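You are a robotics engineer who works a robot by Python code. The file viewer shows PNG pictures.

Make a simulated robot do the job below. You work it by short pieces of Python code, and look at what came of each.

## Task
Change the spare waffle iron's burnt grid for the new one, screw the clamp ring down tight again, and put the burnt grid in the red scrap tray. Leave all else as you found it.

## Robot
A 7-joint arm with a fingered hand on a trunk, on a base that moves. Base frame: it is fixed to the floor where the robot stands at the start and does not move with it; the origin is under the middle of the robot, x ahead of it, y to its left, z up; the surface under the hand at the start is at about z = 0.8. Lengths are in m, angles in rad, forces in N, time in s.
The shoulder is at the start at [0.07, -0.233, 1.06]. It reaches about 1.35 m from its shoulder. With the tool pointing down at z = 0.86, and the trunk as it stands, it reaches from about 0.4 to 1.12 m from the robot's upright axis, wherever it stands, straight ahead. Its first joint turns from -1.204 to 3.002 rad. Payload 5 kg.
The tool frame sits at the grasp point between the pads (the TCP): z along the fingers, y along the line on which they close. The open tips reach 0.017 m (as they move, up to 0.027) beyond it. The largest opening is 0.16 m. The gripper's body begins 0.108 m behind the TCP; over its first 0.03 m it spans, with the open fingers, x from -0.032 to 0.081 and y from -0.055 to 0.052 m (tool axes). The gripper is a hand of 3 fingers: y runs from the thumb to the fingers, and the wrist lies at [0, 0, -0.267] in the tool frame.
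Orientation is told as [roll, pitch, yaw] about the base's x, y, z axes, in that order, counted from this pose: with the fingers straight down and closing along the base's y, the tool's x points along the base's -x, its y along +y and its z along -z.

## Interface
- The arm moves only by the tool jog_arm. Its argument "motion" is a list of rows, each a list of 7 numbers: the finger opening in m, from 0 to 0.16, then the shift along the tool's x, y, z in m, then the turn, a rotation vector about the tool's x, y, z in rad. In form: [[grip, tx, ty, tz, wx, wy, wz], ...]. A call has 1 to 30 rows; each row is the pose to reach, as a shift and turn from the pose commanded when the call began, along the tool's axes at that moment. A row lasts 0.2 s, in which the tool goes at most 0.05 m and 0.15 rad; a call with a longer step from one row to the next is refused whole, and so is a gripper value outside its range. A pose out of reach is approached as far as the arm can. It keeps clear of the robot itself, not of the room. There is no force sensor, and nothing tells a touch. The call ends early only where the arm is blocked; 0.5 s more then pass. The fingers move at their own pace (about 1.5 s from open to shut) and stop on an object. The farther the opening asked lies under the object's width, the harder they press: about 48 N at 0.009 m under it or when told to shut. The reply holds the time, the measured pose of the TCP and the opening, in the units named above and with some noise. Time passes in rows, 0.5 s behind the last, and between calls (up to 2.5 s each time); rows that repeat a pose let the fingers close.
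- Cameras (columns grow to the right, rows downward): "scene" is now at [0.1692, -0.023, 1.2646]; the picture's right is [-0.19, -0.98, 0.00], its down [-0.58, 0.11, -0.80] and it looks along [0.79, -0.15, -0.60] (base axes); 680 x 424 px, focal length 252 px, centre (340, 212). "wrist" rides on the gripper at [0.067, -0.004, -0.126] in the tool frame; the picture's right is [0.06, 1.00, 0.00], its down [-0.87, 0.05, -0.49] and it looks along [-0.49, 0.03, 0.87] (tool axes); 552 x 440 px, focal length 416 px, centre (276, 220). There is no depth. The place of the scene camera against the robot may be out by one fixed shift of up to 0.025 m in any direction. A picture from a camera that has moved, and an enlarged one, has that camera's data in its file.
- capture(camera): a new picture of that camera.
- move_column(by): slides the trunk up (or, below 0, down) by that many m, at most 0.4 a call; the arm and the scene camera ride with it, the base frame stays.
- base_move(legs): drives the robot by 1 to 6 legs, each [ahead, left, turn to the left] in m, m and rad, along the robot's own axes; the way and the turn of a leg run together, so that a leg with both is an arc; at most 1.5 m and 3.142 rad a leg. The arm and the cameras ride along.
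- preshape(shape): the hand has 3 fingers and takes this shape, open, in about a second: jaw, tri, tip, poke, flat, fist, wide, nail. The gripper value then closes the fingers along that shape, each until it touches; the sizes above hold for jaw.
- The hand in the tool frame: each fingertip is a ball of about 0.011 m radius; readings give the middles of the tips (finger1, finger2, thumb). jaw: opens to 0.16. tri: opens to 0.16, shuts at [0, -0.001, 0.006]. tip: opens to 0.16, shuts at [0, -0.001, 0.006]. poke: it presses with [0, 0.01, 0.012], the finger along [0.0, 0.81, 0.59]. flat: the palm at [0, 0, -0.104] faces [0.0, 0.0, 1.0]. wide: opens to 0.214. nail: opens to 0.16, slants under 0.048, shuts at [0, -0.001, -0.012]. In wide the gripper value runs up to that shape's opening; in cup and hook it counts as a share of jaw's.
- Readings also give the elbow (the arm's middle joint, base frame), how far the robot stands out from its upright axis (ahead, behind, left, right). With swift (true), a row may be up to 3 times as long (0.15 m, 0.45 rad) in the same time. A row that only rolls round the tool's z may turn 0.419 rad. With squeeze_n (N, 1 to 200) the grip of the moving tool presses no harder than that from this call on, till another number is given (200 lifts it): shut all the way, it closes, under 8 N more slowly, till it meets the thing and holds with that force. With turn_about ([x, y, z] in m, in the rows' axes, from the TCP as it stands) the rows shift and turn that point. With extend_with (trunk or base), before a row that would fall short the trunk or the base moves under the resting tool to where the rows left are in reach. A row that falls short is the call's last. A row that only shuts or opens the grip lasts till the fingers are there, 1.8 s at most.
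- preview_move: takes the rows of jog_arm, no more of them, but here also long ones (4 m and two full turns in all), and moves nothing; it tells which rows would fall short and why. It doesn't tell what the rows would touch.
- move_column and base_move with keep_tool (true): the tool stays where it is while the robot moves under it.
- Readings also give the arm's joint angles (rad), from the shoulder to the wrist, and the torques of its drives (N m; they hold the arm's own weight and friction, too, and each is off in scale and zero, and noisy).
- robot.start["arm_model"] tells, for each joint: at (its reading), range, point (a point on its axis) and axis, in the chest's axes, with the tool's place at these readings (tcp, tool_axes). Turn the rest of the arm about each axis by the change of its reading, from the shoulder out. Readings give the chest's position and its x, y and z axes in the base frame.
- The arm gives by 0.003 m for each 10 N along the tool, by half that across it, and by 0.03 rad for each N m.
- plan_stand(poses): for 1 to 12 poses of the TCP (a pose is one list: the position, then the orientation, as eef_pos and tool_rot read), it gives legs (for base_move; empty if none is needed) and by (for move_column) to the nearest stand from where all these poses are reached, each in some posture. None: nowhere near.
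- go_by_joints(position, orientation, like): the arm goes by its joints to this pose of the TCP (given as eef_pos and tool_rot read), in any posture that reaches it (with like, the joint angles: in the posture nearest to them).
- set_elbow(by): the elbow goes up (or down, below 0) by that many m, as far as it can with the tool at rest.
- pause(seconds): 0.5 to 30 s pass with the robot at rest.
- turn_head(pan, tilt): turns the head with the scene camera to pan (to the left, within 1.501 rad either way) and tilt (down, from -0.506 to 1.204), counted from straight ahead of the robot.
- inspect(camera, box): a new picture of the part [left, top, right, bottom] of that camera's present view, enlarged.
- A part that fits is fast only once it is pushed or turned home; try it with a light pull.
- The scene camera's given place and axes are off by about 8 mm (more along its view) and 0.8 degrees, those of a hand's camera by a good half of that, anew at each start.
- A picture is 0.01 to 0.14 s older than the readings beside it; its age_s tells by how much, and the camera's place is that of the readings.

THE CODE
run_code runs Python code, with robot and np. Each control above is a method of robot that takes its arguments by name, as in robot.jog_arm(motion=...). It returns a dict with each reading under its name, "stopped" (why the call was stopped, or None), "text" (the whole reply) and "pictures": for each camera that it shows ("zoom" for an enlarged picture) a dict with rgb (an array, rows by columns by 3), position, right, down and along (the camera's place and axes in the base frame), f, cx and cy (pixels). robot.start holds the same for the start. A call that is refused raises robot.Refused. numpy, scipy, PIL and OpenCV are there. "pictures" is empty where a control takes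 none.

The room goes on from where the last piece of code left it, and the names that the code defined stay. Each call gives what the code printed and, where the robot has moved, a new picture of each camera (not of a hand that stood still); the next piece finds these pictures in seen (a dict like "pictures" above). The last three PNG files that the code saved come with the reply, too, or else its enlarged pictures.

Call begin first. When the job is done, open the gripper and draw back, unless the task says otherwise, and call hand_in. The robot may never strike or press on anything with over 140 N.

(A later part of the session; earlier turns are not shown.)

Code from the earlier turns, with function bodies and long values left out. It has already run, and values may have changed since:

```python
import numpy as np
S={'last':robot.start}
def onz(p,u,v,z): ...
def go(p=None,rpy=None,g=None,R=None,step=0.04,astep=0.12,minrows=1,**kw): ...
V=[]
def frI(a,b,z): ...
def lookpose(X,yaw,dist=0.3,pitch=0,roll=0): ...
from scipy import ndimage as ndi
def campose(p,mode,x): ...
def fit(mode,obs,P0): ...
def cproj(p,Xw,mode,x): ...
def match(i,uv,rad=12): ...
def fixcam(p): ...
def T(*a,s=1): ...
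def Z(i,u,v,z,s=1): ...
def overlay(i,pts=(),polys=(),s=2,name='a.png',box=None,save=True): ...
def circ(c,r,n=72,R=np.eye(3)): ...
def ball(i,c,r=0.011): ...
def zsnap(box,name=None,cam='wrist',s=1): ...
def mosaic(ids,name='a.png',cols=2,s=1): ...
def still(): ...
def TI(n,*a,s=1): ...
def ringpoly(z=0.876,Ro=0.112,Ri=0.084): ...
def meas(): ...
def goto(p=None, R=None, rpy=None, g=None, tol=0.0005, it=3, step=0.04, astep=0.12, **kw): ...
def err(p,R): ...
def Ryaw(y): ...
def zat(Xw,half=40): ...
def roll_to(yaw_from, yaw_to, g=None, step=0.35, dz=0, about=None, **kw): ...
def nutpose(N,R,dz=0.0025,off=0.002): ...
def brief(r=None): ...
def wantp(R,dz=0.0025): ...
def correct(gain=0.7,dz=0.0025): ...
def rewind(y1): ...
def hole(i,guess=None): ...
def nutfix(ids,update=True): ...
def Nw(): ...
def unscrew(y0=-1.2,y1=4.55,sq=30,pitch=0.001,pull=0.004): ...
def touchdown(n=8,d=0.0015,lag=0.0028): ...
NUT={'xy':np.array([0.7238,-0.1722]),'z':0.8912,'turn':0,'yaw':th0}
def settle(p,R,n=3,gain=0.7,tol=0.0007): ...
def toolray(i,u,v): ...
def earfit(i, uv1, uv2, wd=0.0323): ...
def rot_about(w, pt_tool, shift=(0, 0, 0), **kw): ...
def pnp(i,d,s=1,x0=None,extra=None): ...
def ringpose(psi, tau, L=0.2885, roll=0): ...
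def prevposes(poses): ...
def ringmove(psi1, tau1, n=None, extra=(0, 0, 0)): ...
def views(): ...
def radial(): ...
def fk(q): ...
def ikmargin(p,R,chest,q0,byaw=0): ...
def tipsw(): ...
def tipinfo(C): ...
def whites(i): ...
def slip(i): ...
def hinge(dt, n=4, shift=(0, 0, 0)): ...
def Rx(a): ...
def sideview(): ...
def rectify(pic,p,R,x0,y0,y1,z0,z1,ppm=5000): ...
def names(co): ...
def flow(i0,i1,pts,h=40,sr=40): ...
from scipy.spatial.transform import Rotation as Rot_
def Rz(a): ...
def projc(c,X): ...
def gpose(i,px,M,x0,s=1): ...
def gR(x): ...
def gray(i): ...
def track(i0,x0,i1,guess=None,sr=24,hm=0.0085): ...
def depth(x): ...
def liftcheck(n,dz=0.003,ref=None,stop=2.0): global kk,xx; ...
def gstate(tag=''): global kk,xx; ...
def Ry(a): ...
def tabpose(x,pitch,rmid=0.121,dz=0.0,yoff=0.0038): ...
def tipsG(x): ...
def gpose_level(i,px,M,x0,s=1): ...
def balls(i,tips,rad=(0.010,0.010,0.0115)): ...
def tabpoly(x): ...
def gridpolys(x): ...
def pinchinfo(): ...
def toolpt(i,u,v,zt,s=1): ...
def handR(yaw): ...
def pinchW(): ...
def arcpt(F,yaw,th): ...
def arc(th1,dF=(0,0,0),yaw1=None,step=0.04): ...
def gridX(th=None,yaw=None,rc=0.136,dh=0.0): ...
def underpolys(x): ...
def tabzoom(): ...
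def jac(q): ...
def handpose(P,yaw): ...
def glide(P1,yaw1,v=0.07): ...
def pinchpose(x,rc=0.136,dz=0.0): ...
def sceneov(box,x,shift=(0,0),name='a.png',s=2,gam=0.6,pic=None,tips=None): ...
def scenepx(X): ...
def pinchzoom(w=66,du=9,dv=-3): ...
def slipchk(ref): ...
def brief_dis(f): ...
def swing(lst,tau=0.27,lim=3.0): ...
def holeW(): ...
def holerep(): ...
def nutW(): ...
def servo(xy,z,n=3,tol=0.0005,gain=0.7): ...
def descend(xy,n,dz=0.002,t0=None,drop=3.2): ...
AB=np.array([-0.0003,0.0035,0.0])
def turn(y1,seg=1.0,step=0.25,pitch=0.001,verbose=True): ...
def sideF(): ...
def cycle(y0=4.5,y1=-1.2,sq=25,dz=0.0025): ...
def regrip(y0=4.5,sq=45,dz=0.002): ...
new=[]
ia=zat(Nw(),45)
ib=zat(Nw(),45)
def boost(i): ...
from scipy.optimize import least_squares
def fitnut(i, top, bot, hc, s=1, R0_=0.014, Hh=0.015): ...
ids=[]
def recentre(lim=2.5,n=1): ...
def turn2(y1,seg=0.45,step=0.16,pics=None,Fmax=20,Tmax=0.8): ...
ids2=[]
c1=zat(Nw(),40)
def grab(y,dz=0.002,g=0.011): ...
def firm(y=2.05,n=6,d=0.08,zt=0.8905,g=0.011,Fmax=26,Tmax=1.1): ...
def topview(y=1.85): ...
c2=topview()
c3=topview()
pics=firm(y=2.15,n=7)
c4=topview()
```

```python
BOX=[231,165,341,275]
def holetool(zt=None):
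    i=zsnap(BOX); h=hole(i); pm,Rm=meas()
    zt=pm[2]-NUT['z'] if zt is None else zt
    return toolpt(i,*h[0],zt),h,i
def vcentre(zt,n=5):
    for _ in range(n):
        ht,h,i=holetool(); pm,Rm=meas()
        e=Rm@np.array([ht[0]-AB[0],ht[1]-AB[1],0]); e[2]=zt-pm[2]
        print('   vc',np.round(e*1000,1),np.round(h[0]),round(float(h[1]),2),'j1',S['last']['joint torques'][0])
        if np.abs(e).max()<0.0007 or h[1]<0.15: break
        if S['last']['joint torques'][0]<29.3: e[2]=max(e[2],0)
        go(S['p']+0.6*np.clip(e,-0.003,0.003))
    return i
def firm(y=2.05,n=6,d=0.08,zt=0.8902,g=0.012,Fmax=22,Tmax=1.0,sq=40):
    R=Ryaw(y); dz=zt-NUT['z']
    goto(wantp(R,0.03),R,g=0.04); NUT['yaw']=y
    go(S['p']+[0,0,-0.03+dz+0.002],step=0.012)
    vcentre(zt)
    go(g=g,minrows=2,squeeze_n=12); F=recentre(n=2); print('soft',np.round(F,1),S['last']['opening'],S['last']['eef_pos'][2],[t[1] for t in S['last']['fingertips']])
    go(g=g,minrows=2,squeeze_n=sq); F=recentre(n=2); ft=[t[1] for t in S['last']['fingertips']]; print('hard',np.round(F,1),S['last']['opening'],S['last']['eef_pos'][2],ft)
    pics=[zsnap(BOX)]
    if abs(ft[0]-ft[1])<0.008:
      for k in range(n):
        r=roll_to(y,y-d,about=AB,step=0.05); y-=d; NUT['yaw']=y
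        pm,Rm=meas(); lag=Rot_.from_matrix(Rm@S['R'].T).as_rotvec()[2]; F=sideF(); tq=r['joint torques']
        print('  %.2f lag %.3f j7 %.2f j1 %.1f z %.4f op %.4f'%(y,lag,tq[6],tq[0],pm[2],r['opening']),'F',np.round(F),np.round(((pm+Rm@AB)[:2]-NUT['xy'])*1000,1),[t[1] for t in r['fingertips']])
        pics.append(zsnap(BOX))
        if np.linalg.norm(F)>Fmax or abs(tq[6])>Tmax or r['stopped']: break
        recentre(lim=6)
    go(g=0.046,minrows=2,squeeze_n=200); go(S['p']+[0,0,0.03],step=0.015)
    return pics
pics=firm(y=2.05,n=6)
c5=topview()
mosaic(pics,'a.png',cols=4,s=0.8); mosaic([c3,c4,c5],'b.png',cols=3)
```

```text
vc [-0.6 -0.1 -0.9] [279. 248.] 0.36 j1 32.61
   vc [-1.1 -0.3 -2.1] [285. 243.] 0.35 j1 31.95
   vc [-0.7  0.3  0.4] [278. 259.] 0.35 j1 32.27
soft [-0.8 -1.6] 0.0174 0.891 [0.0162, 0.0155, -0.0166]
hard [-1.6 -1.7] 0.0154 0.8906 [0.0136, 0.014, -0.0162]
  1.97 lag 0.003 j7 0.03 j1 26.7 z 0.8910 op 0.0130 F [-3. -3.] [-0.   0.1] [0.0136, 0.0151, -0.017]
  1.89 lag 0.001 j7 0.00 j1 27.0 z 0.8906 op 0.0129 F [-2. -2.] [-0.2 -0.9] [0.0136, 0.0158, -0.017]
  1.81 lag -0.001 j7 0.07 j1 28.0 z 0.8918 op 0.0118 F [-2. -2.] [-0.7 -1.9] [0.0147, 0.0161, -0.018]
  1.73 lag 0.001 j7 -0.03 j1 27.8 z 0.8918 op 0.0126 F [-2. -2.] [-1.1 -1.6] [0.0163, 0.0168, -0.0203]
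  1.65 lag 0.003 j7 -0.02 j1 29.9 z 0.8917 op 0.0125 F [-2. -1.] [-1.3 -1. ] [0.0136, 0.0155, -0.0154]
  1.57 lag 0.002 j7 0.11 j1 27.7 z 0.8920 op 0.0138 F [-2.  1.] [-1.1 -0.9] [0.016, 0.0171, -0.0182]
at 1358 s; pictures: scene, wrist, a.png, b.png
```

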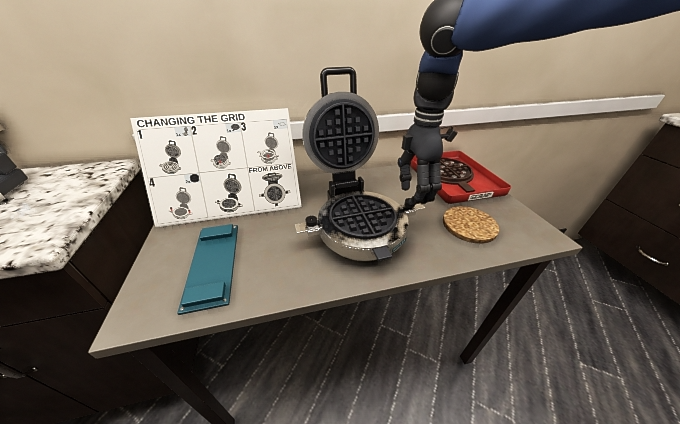

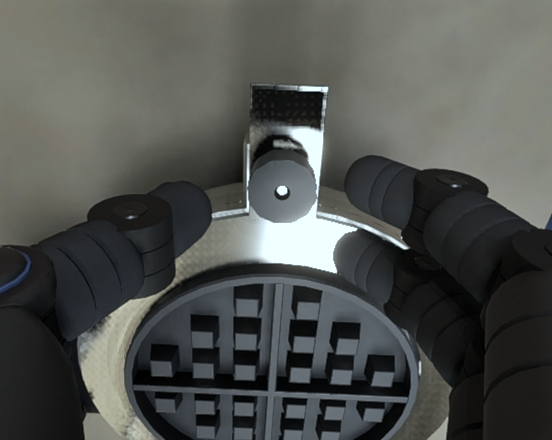

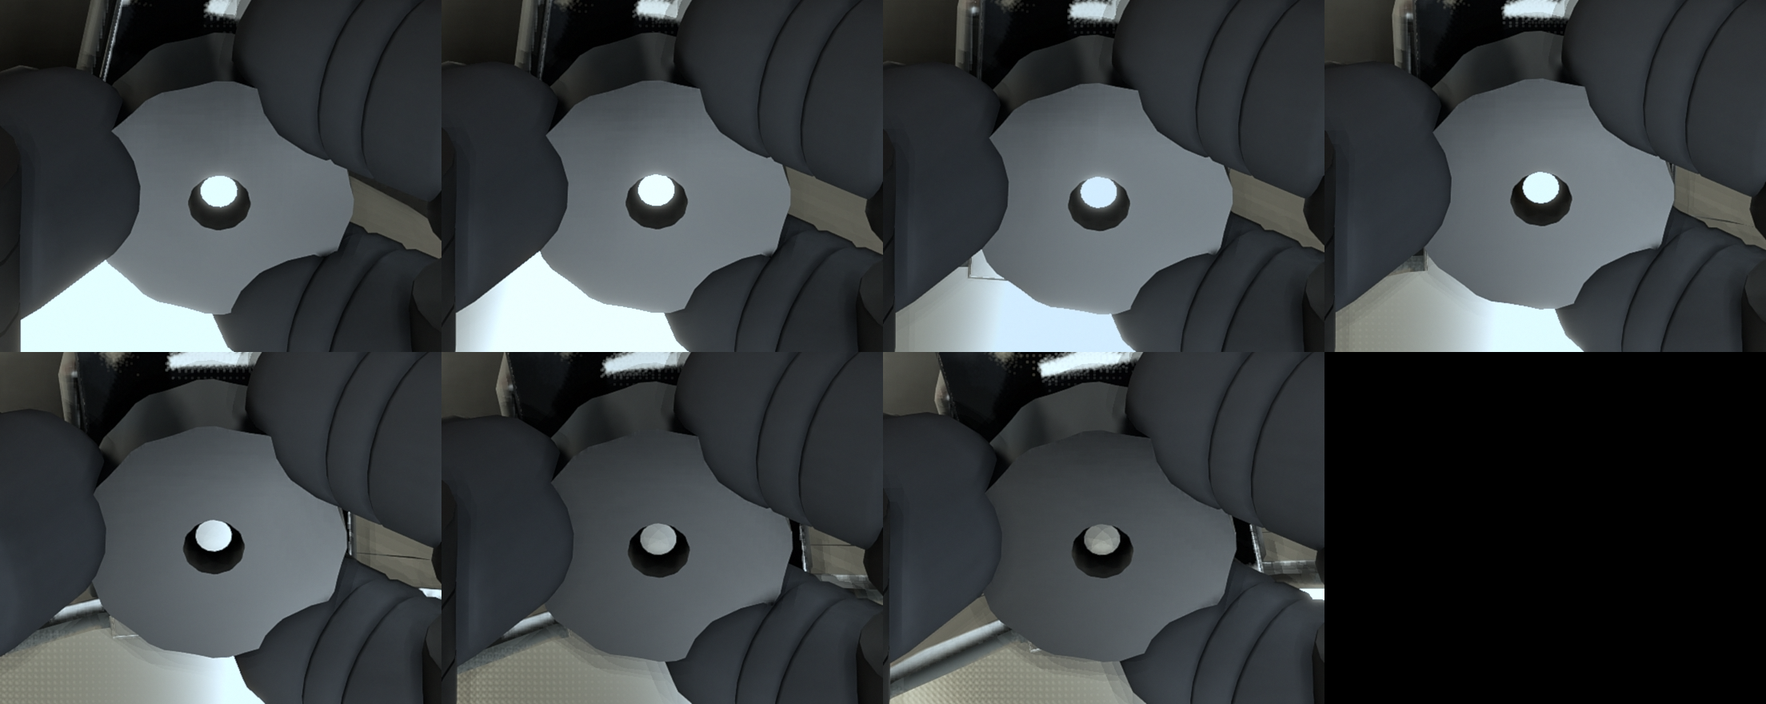

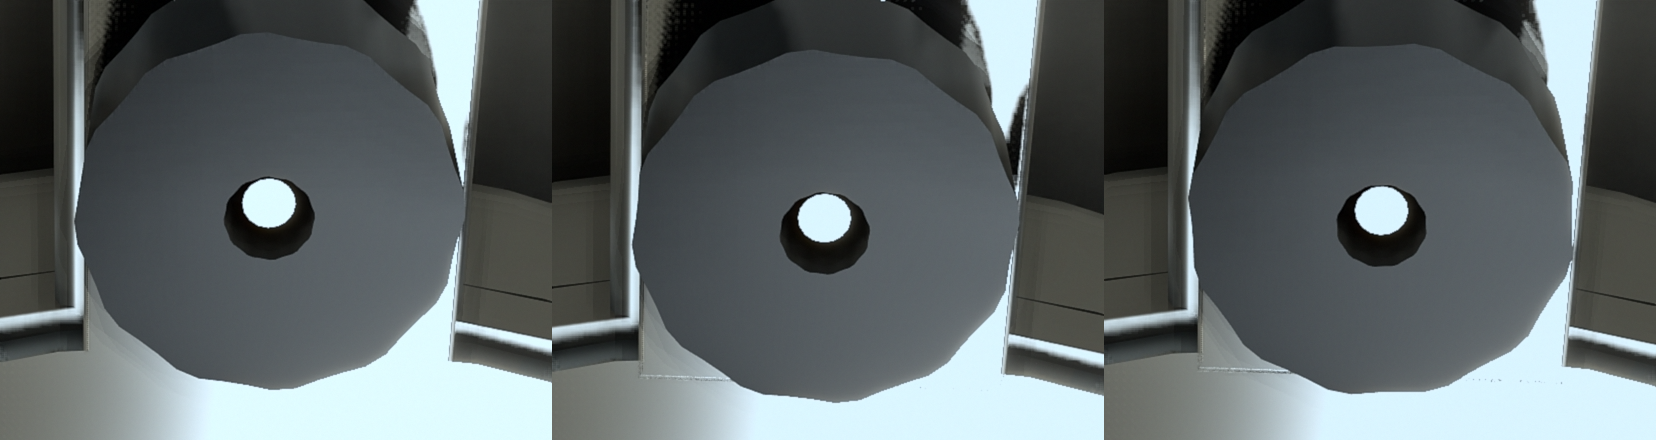

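```python
def firm(y=2.05,n=6,d=0.08,zt=0.8882,g=0.008,Fmax=24,Tmax=1.0,sq=40):
    R=Ryaw(y); dz=zt-NUT['z']
    goto(wantp(R,0.03),R,g=0.044); NUT['yaw']=y
    go(S['p']+[0,0,-0.03+dz+0.001],step=0.012)
    vcentre(zt)
    go(g=g,minrows=2,squeeze_n=sq); F=recentre(n=2); ft=[t[1] for t in S['last']['fingertips']]; print('hard',np.round(F,1),S['last']['opening'],S['last']['eef_pos'][2],S['last']['fingertips'],S['last']['joint torques'])
    pics=[zsnap(BOX)]
    if abs(ft[0]-ft[1])<0.008:
      for k in range(n):
        r=roll_to(y,y-d,about=AB,step=max(0.05,d/2)); y-=d; NUT['yaw']=y
        pm,Rm=meas(); lag=Rot_.from_matrix(Rm@S['R'].T).as_rotvec()[2]; F=sideF(); tq=r['joint torques']
        print('  %.2f lag %.3f j7 %.2f j1 %.1f z %.4f op %.4f'%(y,lag,tq[6],tq[0],pm[2],r['opening']),'F',np.round(F),np.round(((pm+Rm@AB)[:2]-NUT['xy'])*1000,1),[t[1] for t in r['fingertips']],[t[2] for t in r['fingertips']])
        pics.append(zsnap(BOX))
        if np.linalg.norm(F)>Fmax or abs(tq[6])>Tmax or r['stopped']: break
        recentre(lim=6)
    go(g=0.046,minrows=2,squeeze_n=200); go(S['p']+[0,0,0.03],step=0.015)
    return pics
pics=firm(y=2.1,n=7)
c6=topview()
mosaic(pics,'a.png',cols=4,s=0.8); mosaic([c4,c5,c6],'b.png',cols=3)
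```

```text
vc [ 0.7 -0.5 -0.6] [270. 251.] 0.35 j1 32.18
   vc [-0.4  0.1 -1.3] [277. 257.] 0.35 j1 32.67
   vc [-0.4  0.2 -0.9] [276. 260.] 0.35 j1 31.8
   vc [ 0.7 -1.1  0.9] [275. 254.] 0.35 j1 30.72
   vc [ 0.5  0.2 -0.1] [268. 260.] 0.35 j1 32.87
hard [-9.7  1.8] 0.0052 0.8928 [[0.0144, 0.0141, 0.0059], [-0.0151, -0.0061, -0.004], [0.0002, -0.0141, 0.0046]] [24.98, -12.86, 15.0, -0.9, -0.75, 1.95, -0.03]
at 1371 s; pictures: scene, wrist, a.png, b.png
```

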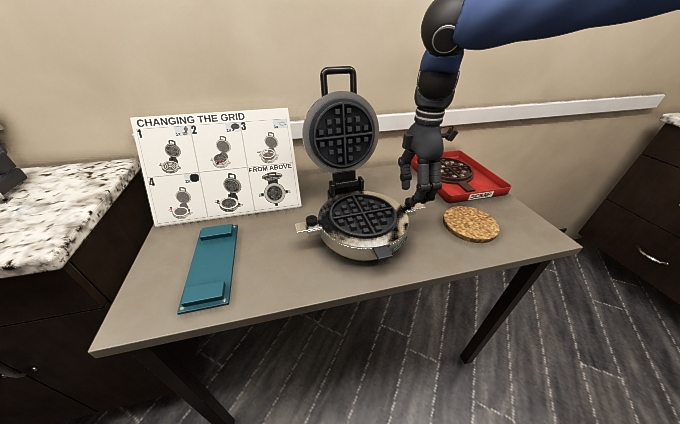

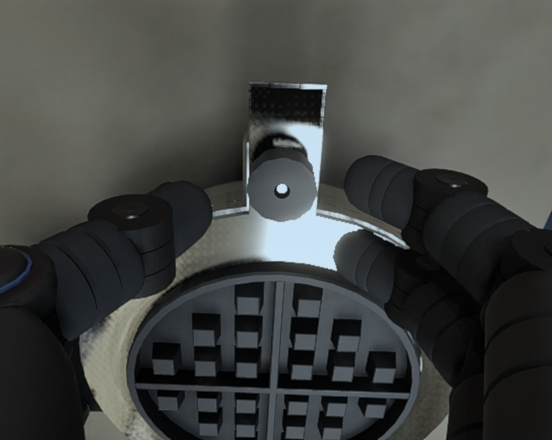

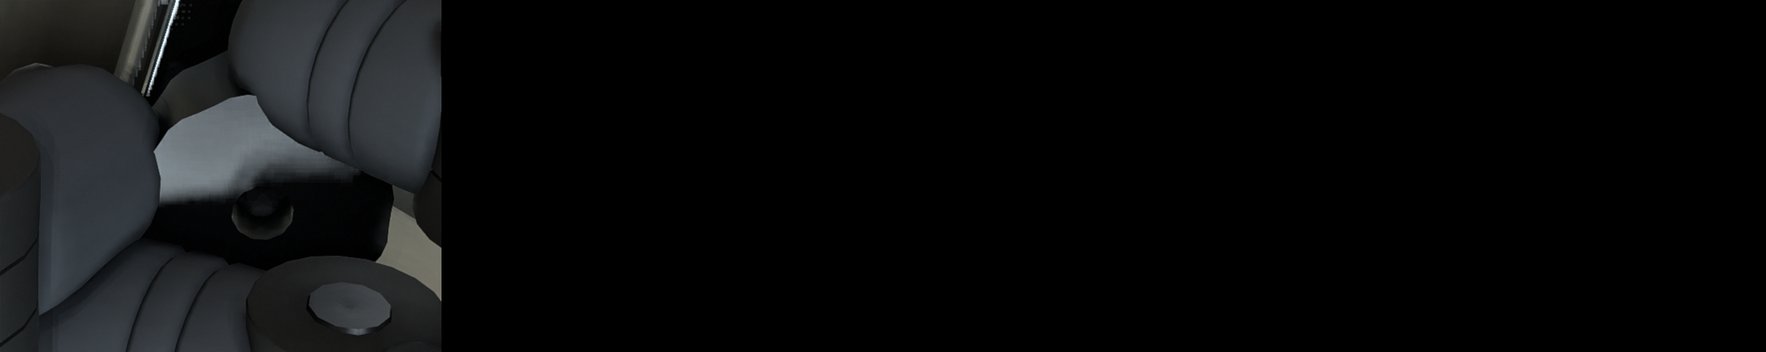

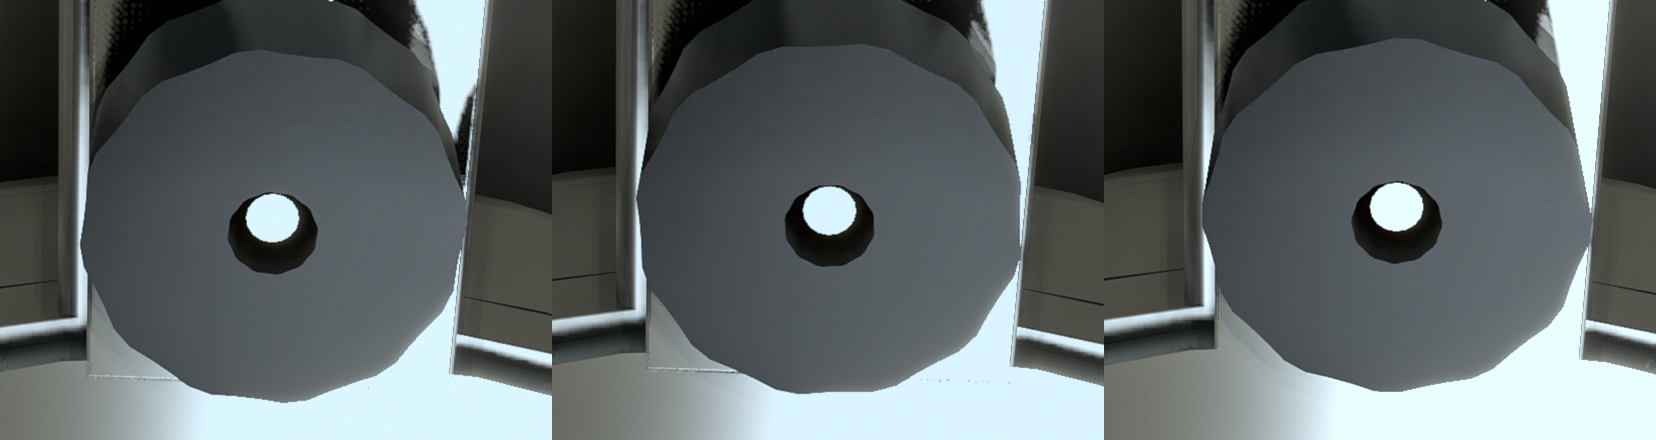

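```python
def edge_pts(g,c,r0,r1,angs,sign):
    out=[]; rr=np.arange(r0,r1,0.25)
    for a in angs:
        pr=ndi.map_coordinates(g,[c[1]-.5+rr*np.sin(a),c[0]-.5+rr*np.cos(a)],order=1)
        d=sign*np.gradient(ndi.gaussian_filter1d(pr,3)); k=int(np.argmax(d))
        out.append((c[0]+rr[k]*np.cos(a),c[1]+rr[k]*np.sin(a),d[k]))
    return np.array(out)
def onplane(c,uv,z): return np.array([onz(c,u,v,z) for u,v in uv])
def fitc(P):
    o=least_squares(lambda x:np.hypot(P[:,0]-x[0],P[:,1]-x[1])-x[2],[*P[:,:2].mean(0),0.003],loss='soft_l1',f_scale=0.00005,x_scale=1e-3); return o.x
def nutmeas(i,hc,ztop=0.889):
    c=fixcam(V[i]); g=V[i]['rgb'].astype(np.float32).mean(2); k=c['f']/np.linalg.norm(onz(c,*hc,ztop)-c['position'])
    # hole rim (lower three quarters), dark inside
    a=np.linspace(-0.5,np.pi+0.5,60); E=edge_pts(np.log(g+8),hc,0.0026*k,0.0040*k,a,+1)
    hx=fitc(onplane(c,E[:,:2],ztop))
    tc=(hc[0],hc[1]-0.0011*k); a=np.linspace(-0.6,np.pi+0.6,60); E2=edge_pts(g,tc,0.0012*k,0.0026*k,a,-1)
    tx=fitc(onplane(c,E2[:,:2],ztop))
    o=c['position']; v=np.r_[hx[:2],ztop]-o; dirn=-v[:2]/np.linalg.norm(v[:2]); off=(tx[:2]-hx[:2])@dirn
    rho=np.linalg.norm(v[:2]); Hc=-v[2]; depth=off*Hc/(rho-off)
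    # outer polygon phase from the lower half outline
    a=np.linspace(0.1,np.pi-0.1,140); E3=edge_pts(np.log(g+8),hc,0.0118*k,0.0165*k,a,+1); P=onplane(c,E3[:,:2],ztop)[:,:2]-hx[:2]
    th=np.arctan2(P[:,1],P[:,0]); r=np.hypot(*P.T); ok=np.abs(r-np.median(r))<0.0007
    A=np.c_[np.ones(ok.sum()),np.cos(th[ok]),np.sin(th[ok]),np.cos(12*th[ok]),np.sin(12*th[ok])]; s=np.linalg.lstsq(A,r[ok],rcond=None)[0]
    return dict(depth=round(depth*1000,2),rh=round(hx[2]*1000,2),rt=round(tx[2]*1000,2),R=round(s[0]*1000,2),ph=round(np.degrees(np.arctan2(s[4],s[3]))/12,1),xy=hx[:2].round(4))
for nm,i,hc in [('L0',30,(291,195)),('Lnow',new[0],(330,214)),('La',ia,(301,223)),('Lb',ib,(270,235)),('R0',61,(248,238)),('R0b',63,(296,199)),('3.23',ids[2],(322,212)),('3.65',ids2[1],(287,236)),('c1',c1,(283,221)),('c2',c2,(279,215)),('c3',c3,(269,218)),('c4',c4,(273,233)),('c5',c5,(278,226)),('c6',c6,(293,222))]:
    print(nm,nutmeas(i,hc,0.889 if i>100 else 0.8895))
```

```text
L0 {'depth': np.float64(3.03), 'rh': np.float64(3.46), 'rt': np.float64(2.06), 'R': np.float64(15.07), 'ph': np.float64(-12.0), 'xy': array([0.656 , 0.0938])}
Lnow {'depth': np.float64(2.85), 'rh': np.float64(3.46), 'rt': np.float64(2.06), 'R': np.float64(14.93), 'ph': np.float64(-12.5), 'xy': array([0.6499, 0.0856])}
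La {'depth': np.float64(2.88), 'rh': np.float64(3.46), 'rt': np.float64(2.07), 'R': np.float64(14.94), 'ph': np.float64(-12.2), 'xy': array([0.6484, 0.0851])}
Lb {'depth': np.float64(2.89), 'rh': np.float64(3.47), 'rt': np.float64(2.07), 'R': np.float64(15.0), 'ph': np.float64(-13.1), 'xy': array([0.6506, 0.0869])}
R0 {'depth': np.float64(3.04), 'rh': np.float64(3.46), 'rt': np.float64(2.07), 'R': np.float64(15.23), 'ph': np.float64(-12.8), 'xy': array([ 0.7246, -0.1685])}
R0b {'depth': np.float64(3.1), 'rh': np.float64(3.45), 'rt': np.float64(2.06), 'R': np.float64(15.2), 'ph': np.float64(-12.0), 'xy': array([ 0.7253, -0.1704])}
3.23 {'depth': np.float64(3.73), 'rh': np.float64(3.49), 'rt': np.float64(2.06), 'R': np.float64(15.15), 'ph': np.float64(5.6), 'xy': array([ 0.7342, -0.1736])}
3.65 {'depth': np.float64(3.22), 'rh': np.float64(3.48), 'rt': np.float64(2.08), 'R': np.float64(15.25), 'ph': np.float64(8.4), 'xy': array([ 0.7335, -0.1729])}
c1 {'depth': np.float64(3.13), 'rh': np.float64(3.48), 'rt': np.float64(2.07), 'R': np.float64(15.21), 'ph': np.float64(8.5), 'xy': array([ 0.7334, -0.173 ])}
c2 {'depth': np.float64(2.97), 'rh': np.float64(3.47), 'rt': np.float64(2.07), 'R': np.float64(15.11), 'ph': np.float64(-14.7), 'xy': array([ 0.7342, -0.1734])}
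c3 {'depth': np.float64(2.96), 'rh': np.float64(3.48), 'rt': np.float64(2.07), 'R': np.float64(15.1), 'ph': np.float64(-6.2), 'xy': array([ 0.7348, -0.1728])}
c4 {'depth': np.float64(2.95), 'rh': np.float64(3.45), 'rt': np.float64(2.06), 'R': np.float64(15.0), 'ph': np.float64(-2.5), 'xy': array([ 0.7342, -0.1717])}
c5 {'depth': np.float64(2.95), 'rh': np.float64(3.47), 'rt': np.float64(2.07), 'R': np.float64(15.05), 'ph': np.float64(7.5), 'xy': array([ 0.7338, -0.1726])}
c6 {'depth': np.float64(2.91), 'rh': np.float64(3.47), 'rt': np.float64(2.07), 'R': np.float64(15.01), 'ph': np.float64(-13.8), 'xy': array([ 0.7329, -0.1732])}
at 1371 s; pictures: none, as the robot has not moved
```

```python
def firm(y=2.05,n=6,d=0.08,zt=0.8928,g=0.009,Fmax=18,Tmax=1.0,sq=27):
    R=Ryaw(y); dz=zt-NUT['z']
    if abs(y-NUT['yaw'])>0.6: roll_to(NUT['yaw'],y,about=AB,step=0.35,g=0.044)
    goto(wantp(R,0.03),R,g=0.044); NUT['yaw']=y
    go(S['p']+[0,0,-0.03+dz+0.001],step=0.012)
    vcentre(zt)
    go(g=g,minrows=2,squeeze_n=sq); F=recentre(n=2); ft=[t[1] for t in S['last']['fingertips']]; print('hard',np.round(F,1),S['last']['opening'],S['last']['eef_pos'][2],S['last']['fingertips'],S['last']['joint torques'])
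    pics=[zsnap(BOX)]
    if abs(ft[0]-ft[1])<0.008:
      for k in range(n):
        r=roll_to(y,y-d,about=AB,step=max(0.05,d/2)); y-=d; NUT['yaw']=y
        pm,Rm=meas(); lag=Rot_.from_matrix(Rm@S['R'].T).as_rotvec()[2]; F=sideF(); tq=r['joint torques']; ft=[t[1] for t in r['fingertips']]
        print('  %.2f lag %.3f j7 %.2f j1 %.1f z %.4f op %.4f'%(y,lag,tq[6],tq[0],pm[2],r['opening']),'F',np.round(F),np.round(((pm+Rm@AB)[:2]-NUT['xy'])*1000,1),ft,[t[2] for t in r['fingertips']])
        pics.append(zsnap(BOX))
        if np.linalg.norm(F)>Fmax or abs(tq[6])>Tmax or r['stopped'] or abs(ft[0]-ft[1])>0.010: break
        recentre(lim=5)
    go(g=0.046,minrows=2,squeeze_n=200); go(S['p']+[0,0,0.03],step=0.015)
    return pics
def topmeas(y=1.85):
    i=topview(y); h=hole(i); m=nutmeas(i,h[0]); print('TOP',m); return i
NUT['xy']=np.array([0.7338,-0.1728]); NUT['z']=0.8890
pics=firm(y=2.4,n=11,d=0.11)
c7=topmeas()
mosaic(pics,'a.png',cols=4,s=0.8); mosaic([c5,c6,c7],'b.png',cols=3)
```

```text
vc [-1.3 -0.5 -0.3] [285. 238.] 0.37 j1 32.0
   vc [-0.1 -0.7 -0.3] [279. 228.] 0.37 j1 31.73
hard [-1.6 -1.8] 0.0152 0.8919 [[0.0149, 0.0164, 0.0055], [-0.0157, 0.0124, 0.0035], [0.0003, -0.0151, 0.0027]] [32.51, -9.78, 17.05, -12.21, -1.08, -0.38, -0.21]
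  2.29 lag -0.001 j7 -0.06 j1 32.0 z 0.8921 op 0.0144 F [-1. -0.] [ 0.7 -0.5] [0.0159, 0.0128, -0.0151] [0.0062, 0.0042, 0.0027]
  2.18 lag 0.006 j7 0.15 j1 32.6 z 0.8939 op 0.0132 F [-3. -3.] [ 0.4 -1. ] [0.015, 0.0128, -0.0151] [0.0046, 0.0042, 0.0027]
  2.07 lag 0.007 j7 0.08 j1 33.1 z 0.8929 op 0.0121 F [-2.  0.] [ 0.4 -1.4] [0.0143, 0.0142, -0.0161] [0.0049, 0.0044, 0.004]
  1.96 lag 0.007 j7 0.06 j1 32.5 z 0.8924 op 0.0124 F [-3.  0.] [ 0.7 -1. ] [0.0135, 0.0159, -0.0153] [0.0055, 0.0056, 0.0042]
  1.85 lag 0.007 j7 0.33 j1 32.7 z 0.8919 op 0.0129 F [-5. -1.] [ 0.9 -3.2] [0.0122, 0.0161, -0.0151] [0.0046, 0.0061, 0.004]
  1.74 lag 0.019 j7 0.39 j1 32.0 z 0.8920 op 0.0133 F [-6. -1.] [ 0.5 -2.9] [0.0118, 0.0157, -0.0151] [0.004, 0.0056, 0.004]
  1.63 lag 0.005 j7 -0.12 j1 31.7 z 0.8939 op 0.0126 F [-4.  5.] [ 0.2 -2.7] [0.0103, 0.017, -0.0172] [0.0042, 0.006, 0.0029]
  1.52 lag 0.005 j7 -0.03 j1 34.0 z 0.8929 op 0.0125 F [-1.  6.] [ 1.1 -2.9] [0.009, 0.017, -0.0151] [0.0039, 0.006, 0.0034]
  1.41 lag -0.003 j7 -0.02 j1 33.7 z 0.8923 op 0.0102 F [-0.  9.] [ 0.6 -4. ] [0.008, 0.0163, -0.0156] [0.0042, 0.0063, 0.0047]
  1.30 lag 0.000 j7 -0.05 j1 31.0 z 0.8923 op 0.0109 F [1. 5.] [-0.7 -3.5] [0.0134, 0.0159, -0.0181] [0.0059, 0.0071, 0.0054]
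  1.19 lag 0.004 j7 0.04 j1 32.2 z 0.8919 op 0.0109 F [0. 5.] [-0.1 -3.1] [0.013, 0.0159, -0.0166] [0.0048, 0.0071, 0.0056]
TOP {'depth': np.float64(2.94), 'rh': np.float64(3.49), 'rt': np.float64(2.08), 'R': np.float64(15.15), 'ph': np.float64(-14.0), 'xy': array([ 0.7344, -0.1735])}
at 1395 s; pictures: scene, wrist, a.png, b.png
```

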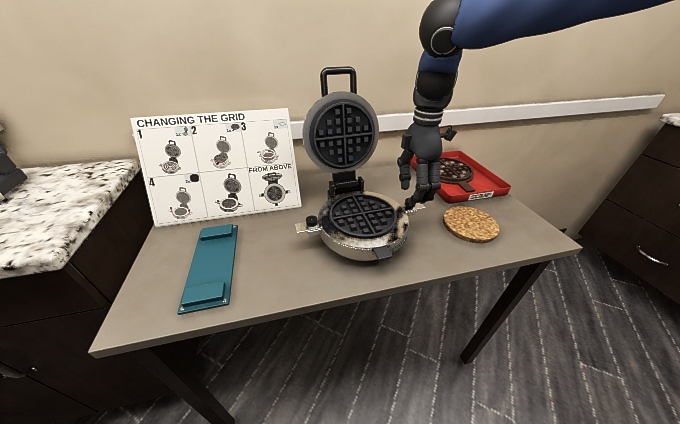

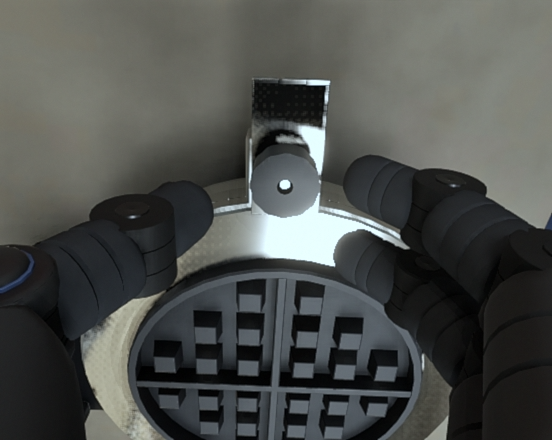

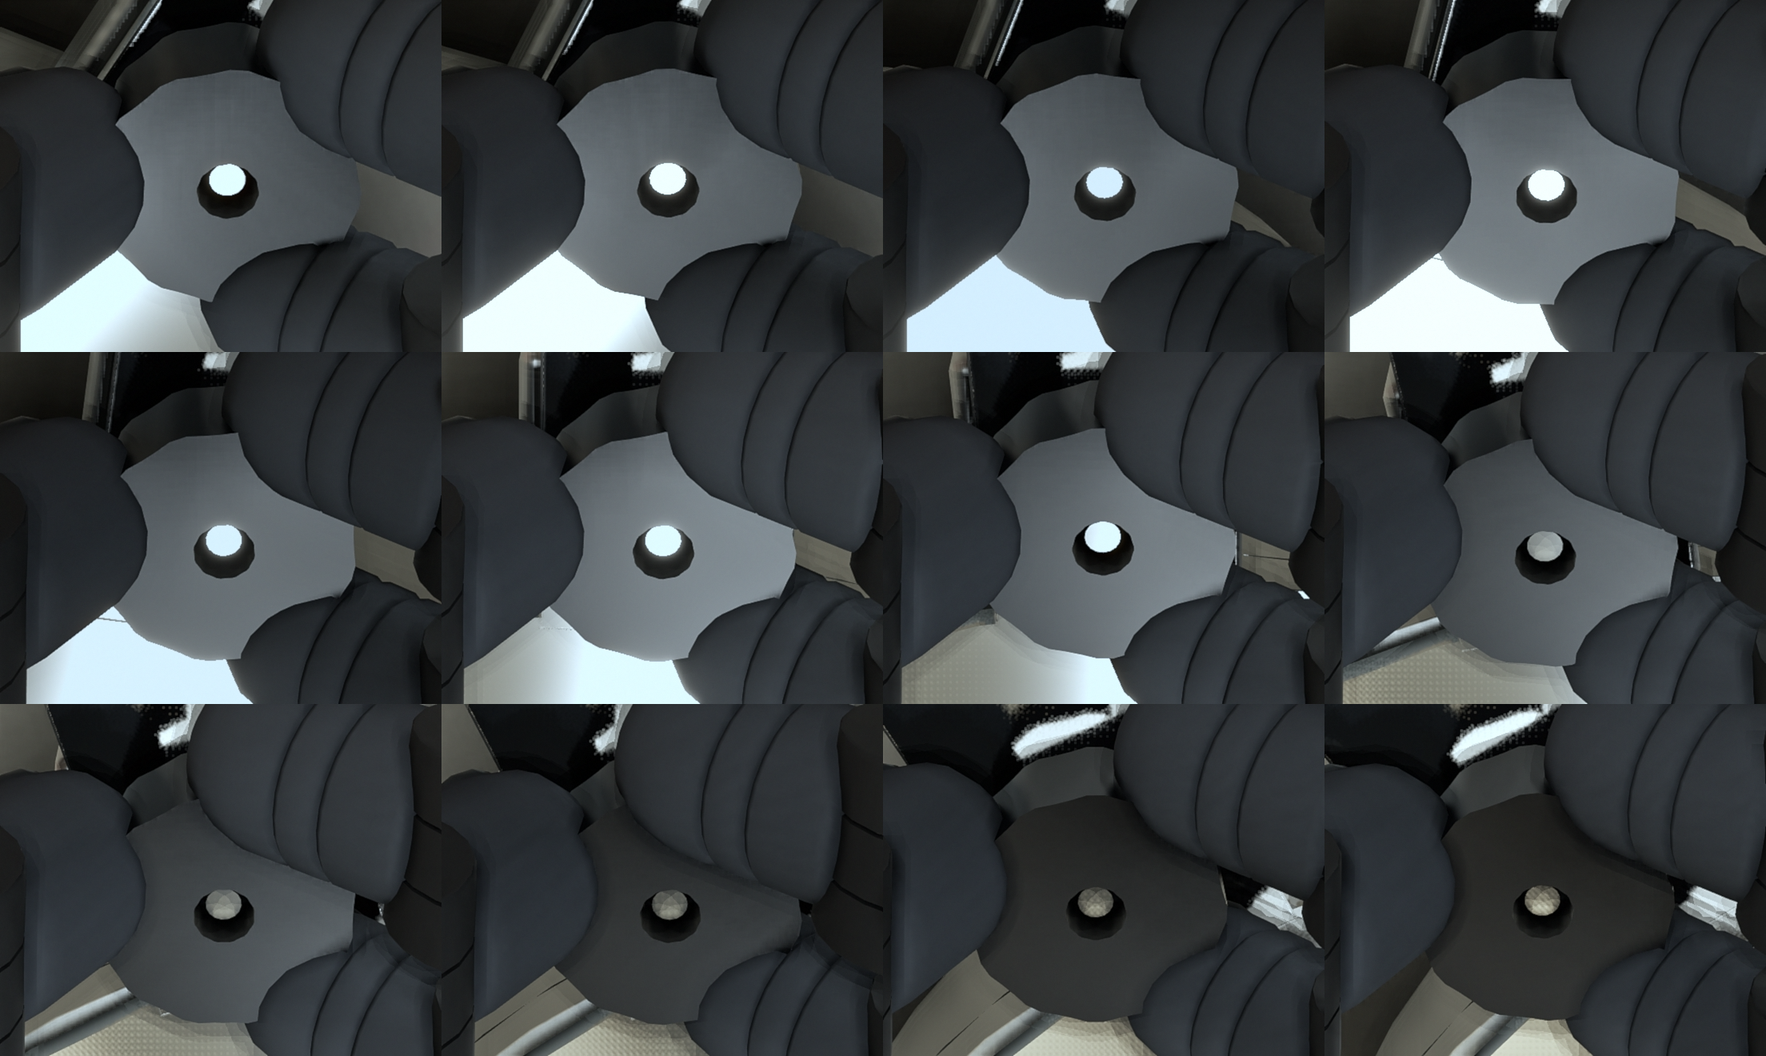

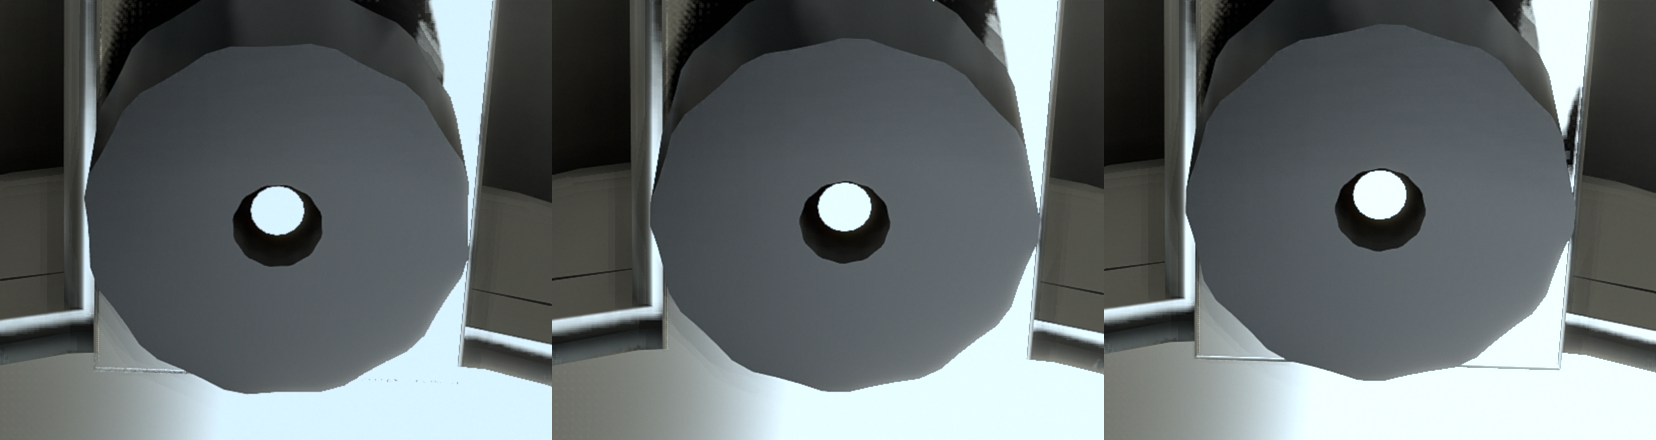

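```python
NUT['xy']=np.array([0.7341,-0.1731])
pics=firm(y=2.05,n=6,d=0.08,zt=0.8912,g=0.011,sq=45,Fmax=22)
c8=topmeas()
mosaic(pics,'a.png',cols=4,s=0.8); mosaic([c6,c7,c8],'b.png',cols=3)
```

```text
vc [-2.8 -0.8 -2.2] [303. 237.] 0.35 j1 31.8
   vc [ 0.1  0.  -0.5] [272. 238.] 0.35 j1 31.78
hard [-0.4 -0.9] 0.0192 0.8922 [[0.0151, 0.0176, 0.0062], [-0.0145, 0.0155, 0.0039], [0.0, -0.0145, 0.0021]] [31.37, -10.11, 15.27, -13.6, -0.67, -0.62, 0.05]
  1.97 lag 0.006 j7 0.18 j1 30.3 z 0.8922 op 0.0187 F [-1. -4.] [-0.1 -0.3] [0.0176, 0.0155, -0.0145] [0.005, 0.0039, 0.0021]
  1.89 lag 0.010 j7 0.39 j1 30.9 z 0.8920 op 0.0180 F [-1. -3.] [ 0.2 -0.1] [0.0164, 0.0155, -0.0158] [0.0062, 0.0039, 0.0019]
  1.81 lag 0.016 j7 0.37 j1 30.0 z 0.8922 op 0.0179 F [-3. -3.] [ 0.1 -0.4] [0.0164, 0.0172, -0.0153] [0.0062, 0.0043, 0.0035]
  1.73 lag 0.016 j7 0.36 j1 31.1 z 0.8930 op 0.0179 F [-1. -3.] [ 0.1 -1.5] [0.0164, 0.0172, -0.0153] [0.0062, 0.0043, 0.0035]
  1.65 lag 0.018 j7 0.43 j1 30.9 z 0.8930 op 0.0179 F [-1. -1.] [ 0.2 -1.5] [0.0164, 0.0172, -0.0153] [0.0062, 0.0043, 0.0035]
  1.57 lag 0.015 j7 0.41 j1 29.8 z 0.8923 op 0.0182 F [0. 4.] [ 0.1 -0.4] [0.0164, 0.0171, -0.0153] [0.0062, 0.0041, 0.0035]
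TOP {'depth': np.float64(2.91), 'rh': np.float64(3.46), 'rt': np.float64(2.06), 'R': np.float64(15.02), 'ph': np.float64(3.4), 'xy': array([ 0.7338, -0.174 ])}
at 1408 s; pictures: scene, wrist, a.png, b.png
```

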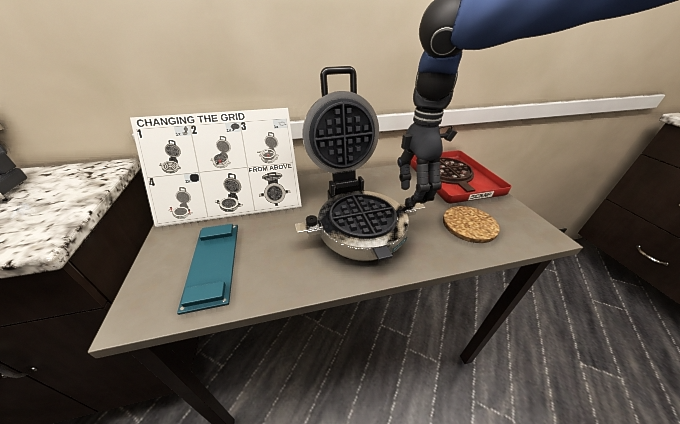

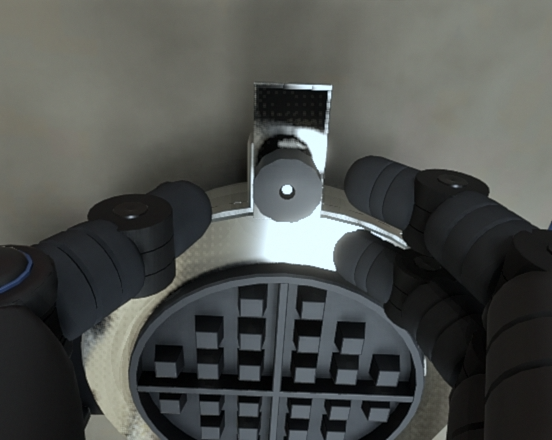

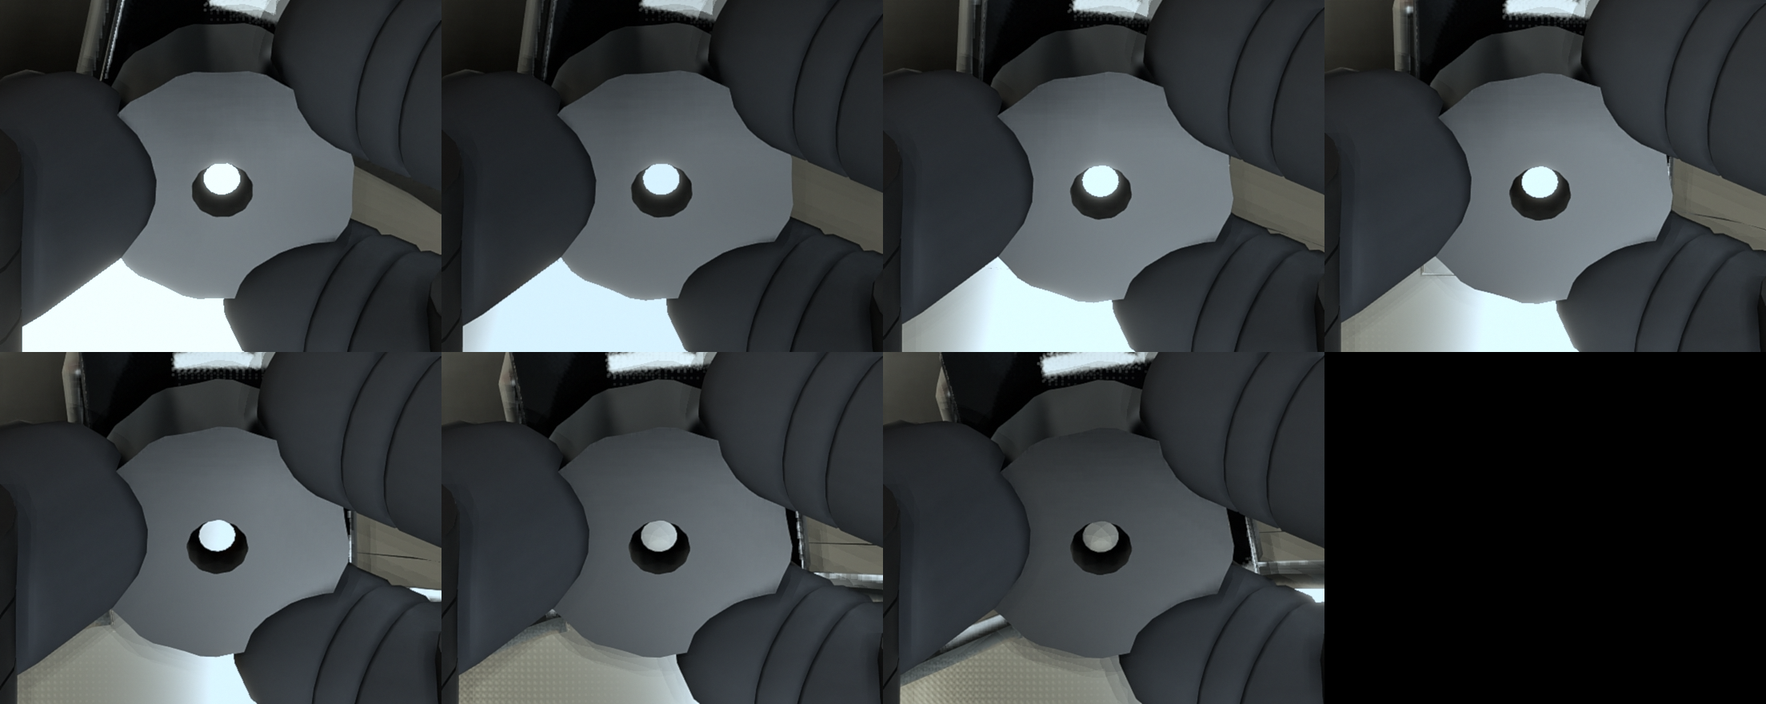

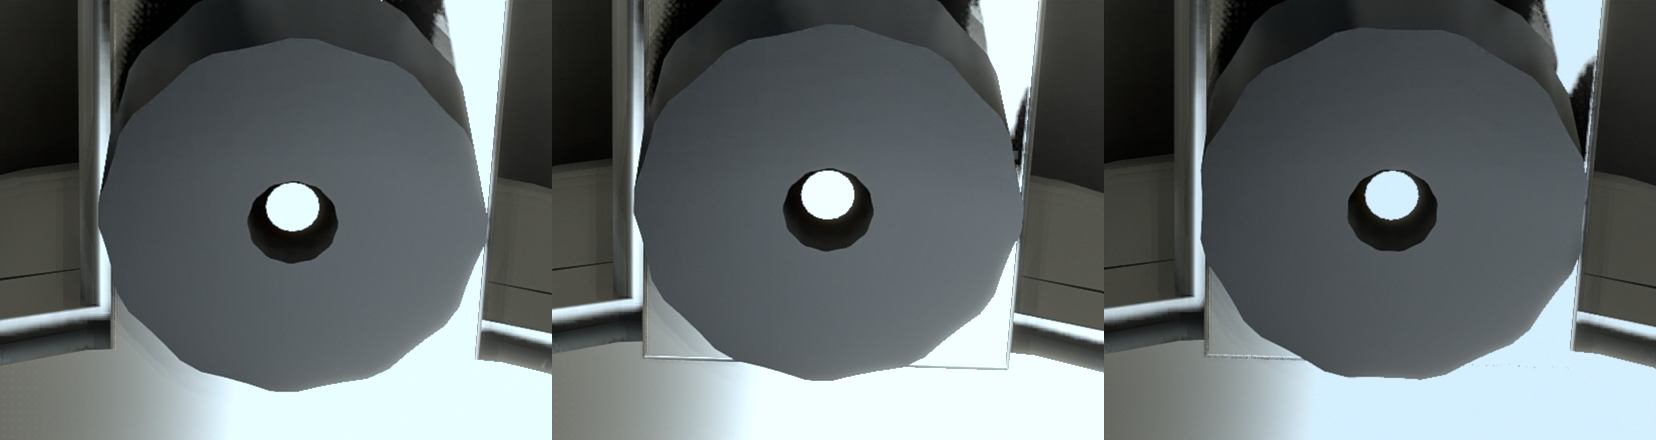

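```python
pics=firm(y=2.05,n=6,d=0.08,zt=0.8912,g=0.010,sq=48,Fmax=22)
c9=topmeas()
mosaic(pics,'a.png',cols=4,s=0.8); mosaic([c7,c8,c9],'b.png',cols=3)
```

```text
vc [-0.7  1.5 -1.6] [271. 249.] 0.36 j1 30.54
   vc [-0.2 -0.2 -0.6] [276. 238.] 0.35 j1 32.96
hard [-1.4 -2.8] 0.0165 0.8923 [[0.0149, 0.0174, 0.0052], [-0.0152, 0.0156, 0.0055], [-0.0001, -0.0173, 0.0041]] [31.87, -10.26, 16.68, -13.4, -1.38, -0.51, -0.15]
  1.97 lag 0.003 j7 -0.15 j1 30.6 z 0.8921 op 0.0160 F [-1. -4.] [ 0.7 -0.4] [0.0162, 0.0156, -0.0173] [0.0047, 0.0055, 0.0041]
  1.89 lag 0.007 j7 0.17 j1 31.7 z 0.8907 op 0.0161 F [-2. -5.] [ 0.3 -0.9] [0.0162, 0.0156, -0.0173] [0.0047, 0.0055, 0.0041]
  1.81 lag 0.009 j7 0.09 j1 33.9 z 0.8908 op 0.0162 F [-0.  1.] [ 0.6 -1.2] [0.016, 0.0174, -0.0173] [0.0046, 0.0049, 0.0041]
  1.73 lag 0.017 j7 0.27 j1 32.9 z 0.8915 op 0.0162 F [-1.  2.] [ 0.8 -1.1] [0.016, 0.0174, -0.0173] [0.0046, 0.0049, 0.0041]
  1.65 lag 0.008 j7 0.14 j1 31.4 z 0.8912 op 0.0157 F [-2.  5.] [ 0.9 -0.8] [0.0139, 0.0164, -0.0152] [0.0048, 0.0048, 0.0031]
  1.57 lag 0.017 j7 0.26 j1 31.4 z 0.8913 op 0.0149 F [-1. -1.] [ 1. -1.] [0.0133, 0.0172, -0.0152] [0.0038, 0.0047, 0.0031]
TOP {'depth': np.float64(2.94), 'rh': np.float64(3.47), 'rt': np.float64(2.07), 'R': np.float64(15.03), 'ph': np.float64(1.5), 'xy': array([ 0.7343, -0.1735])}
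at 1424 s; pictures: scene, wrist, a.png, b.png
```

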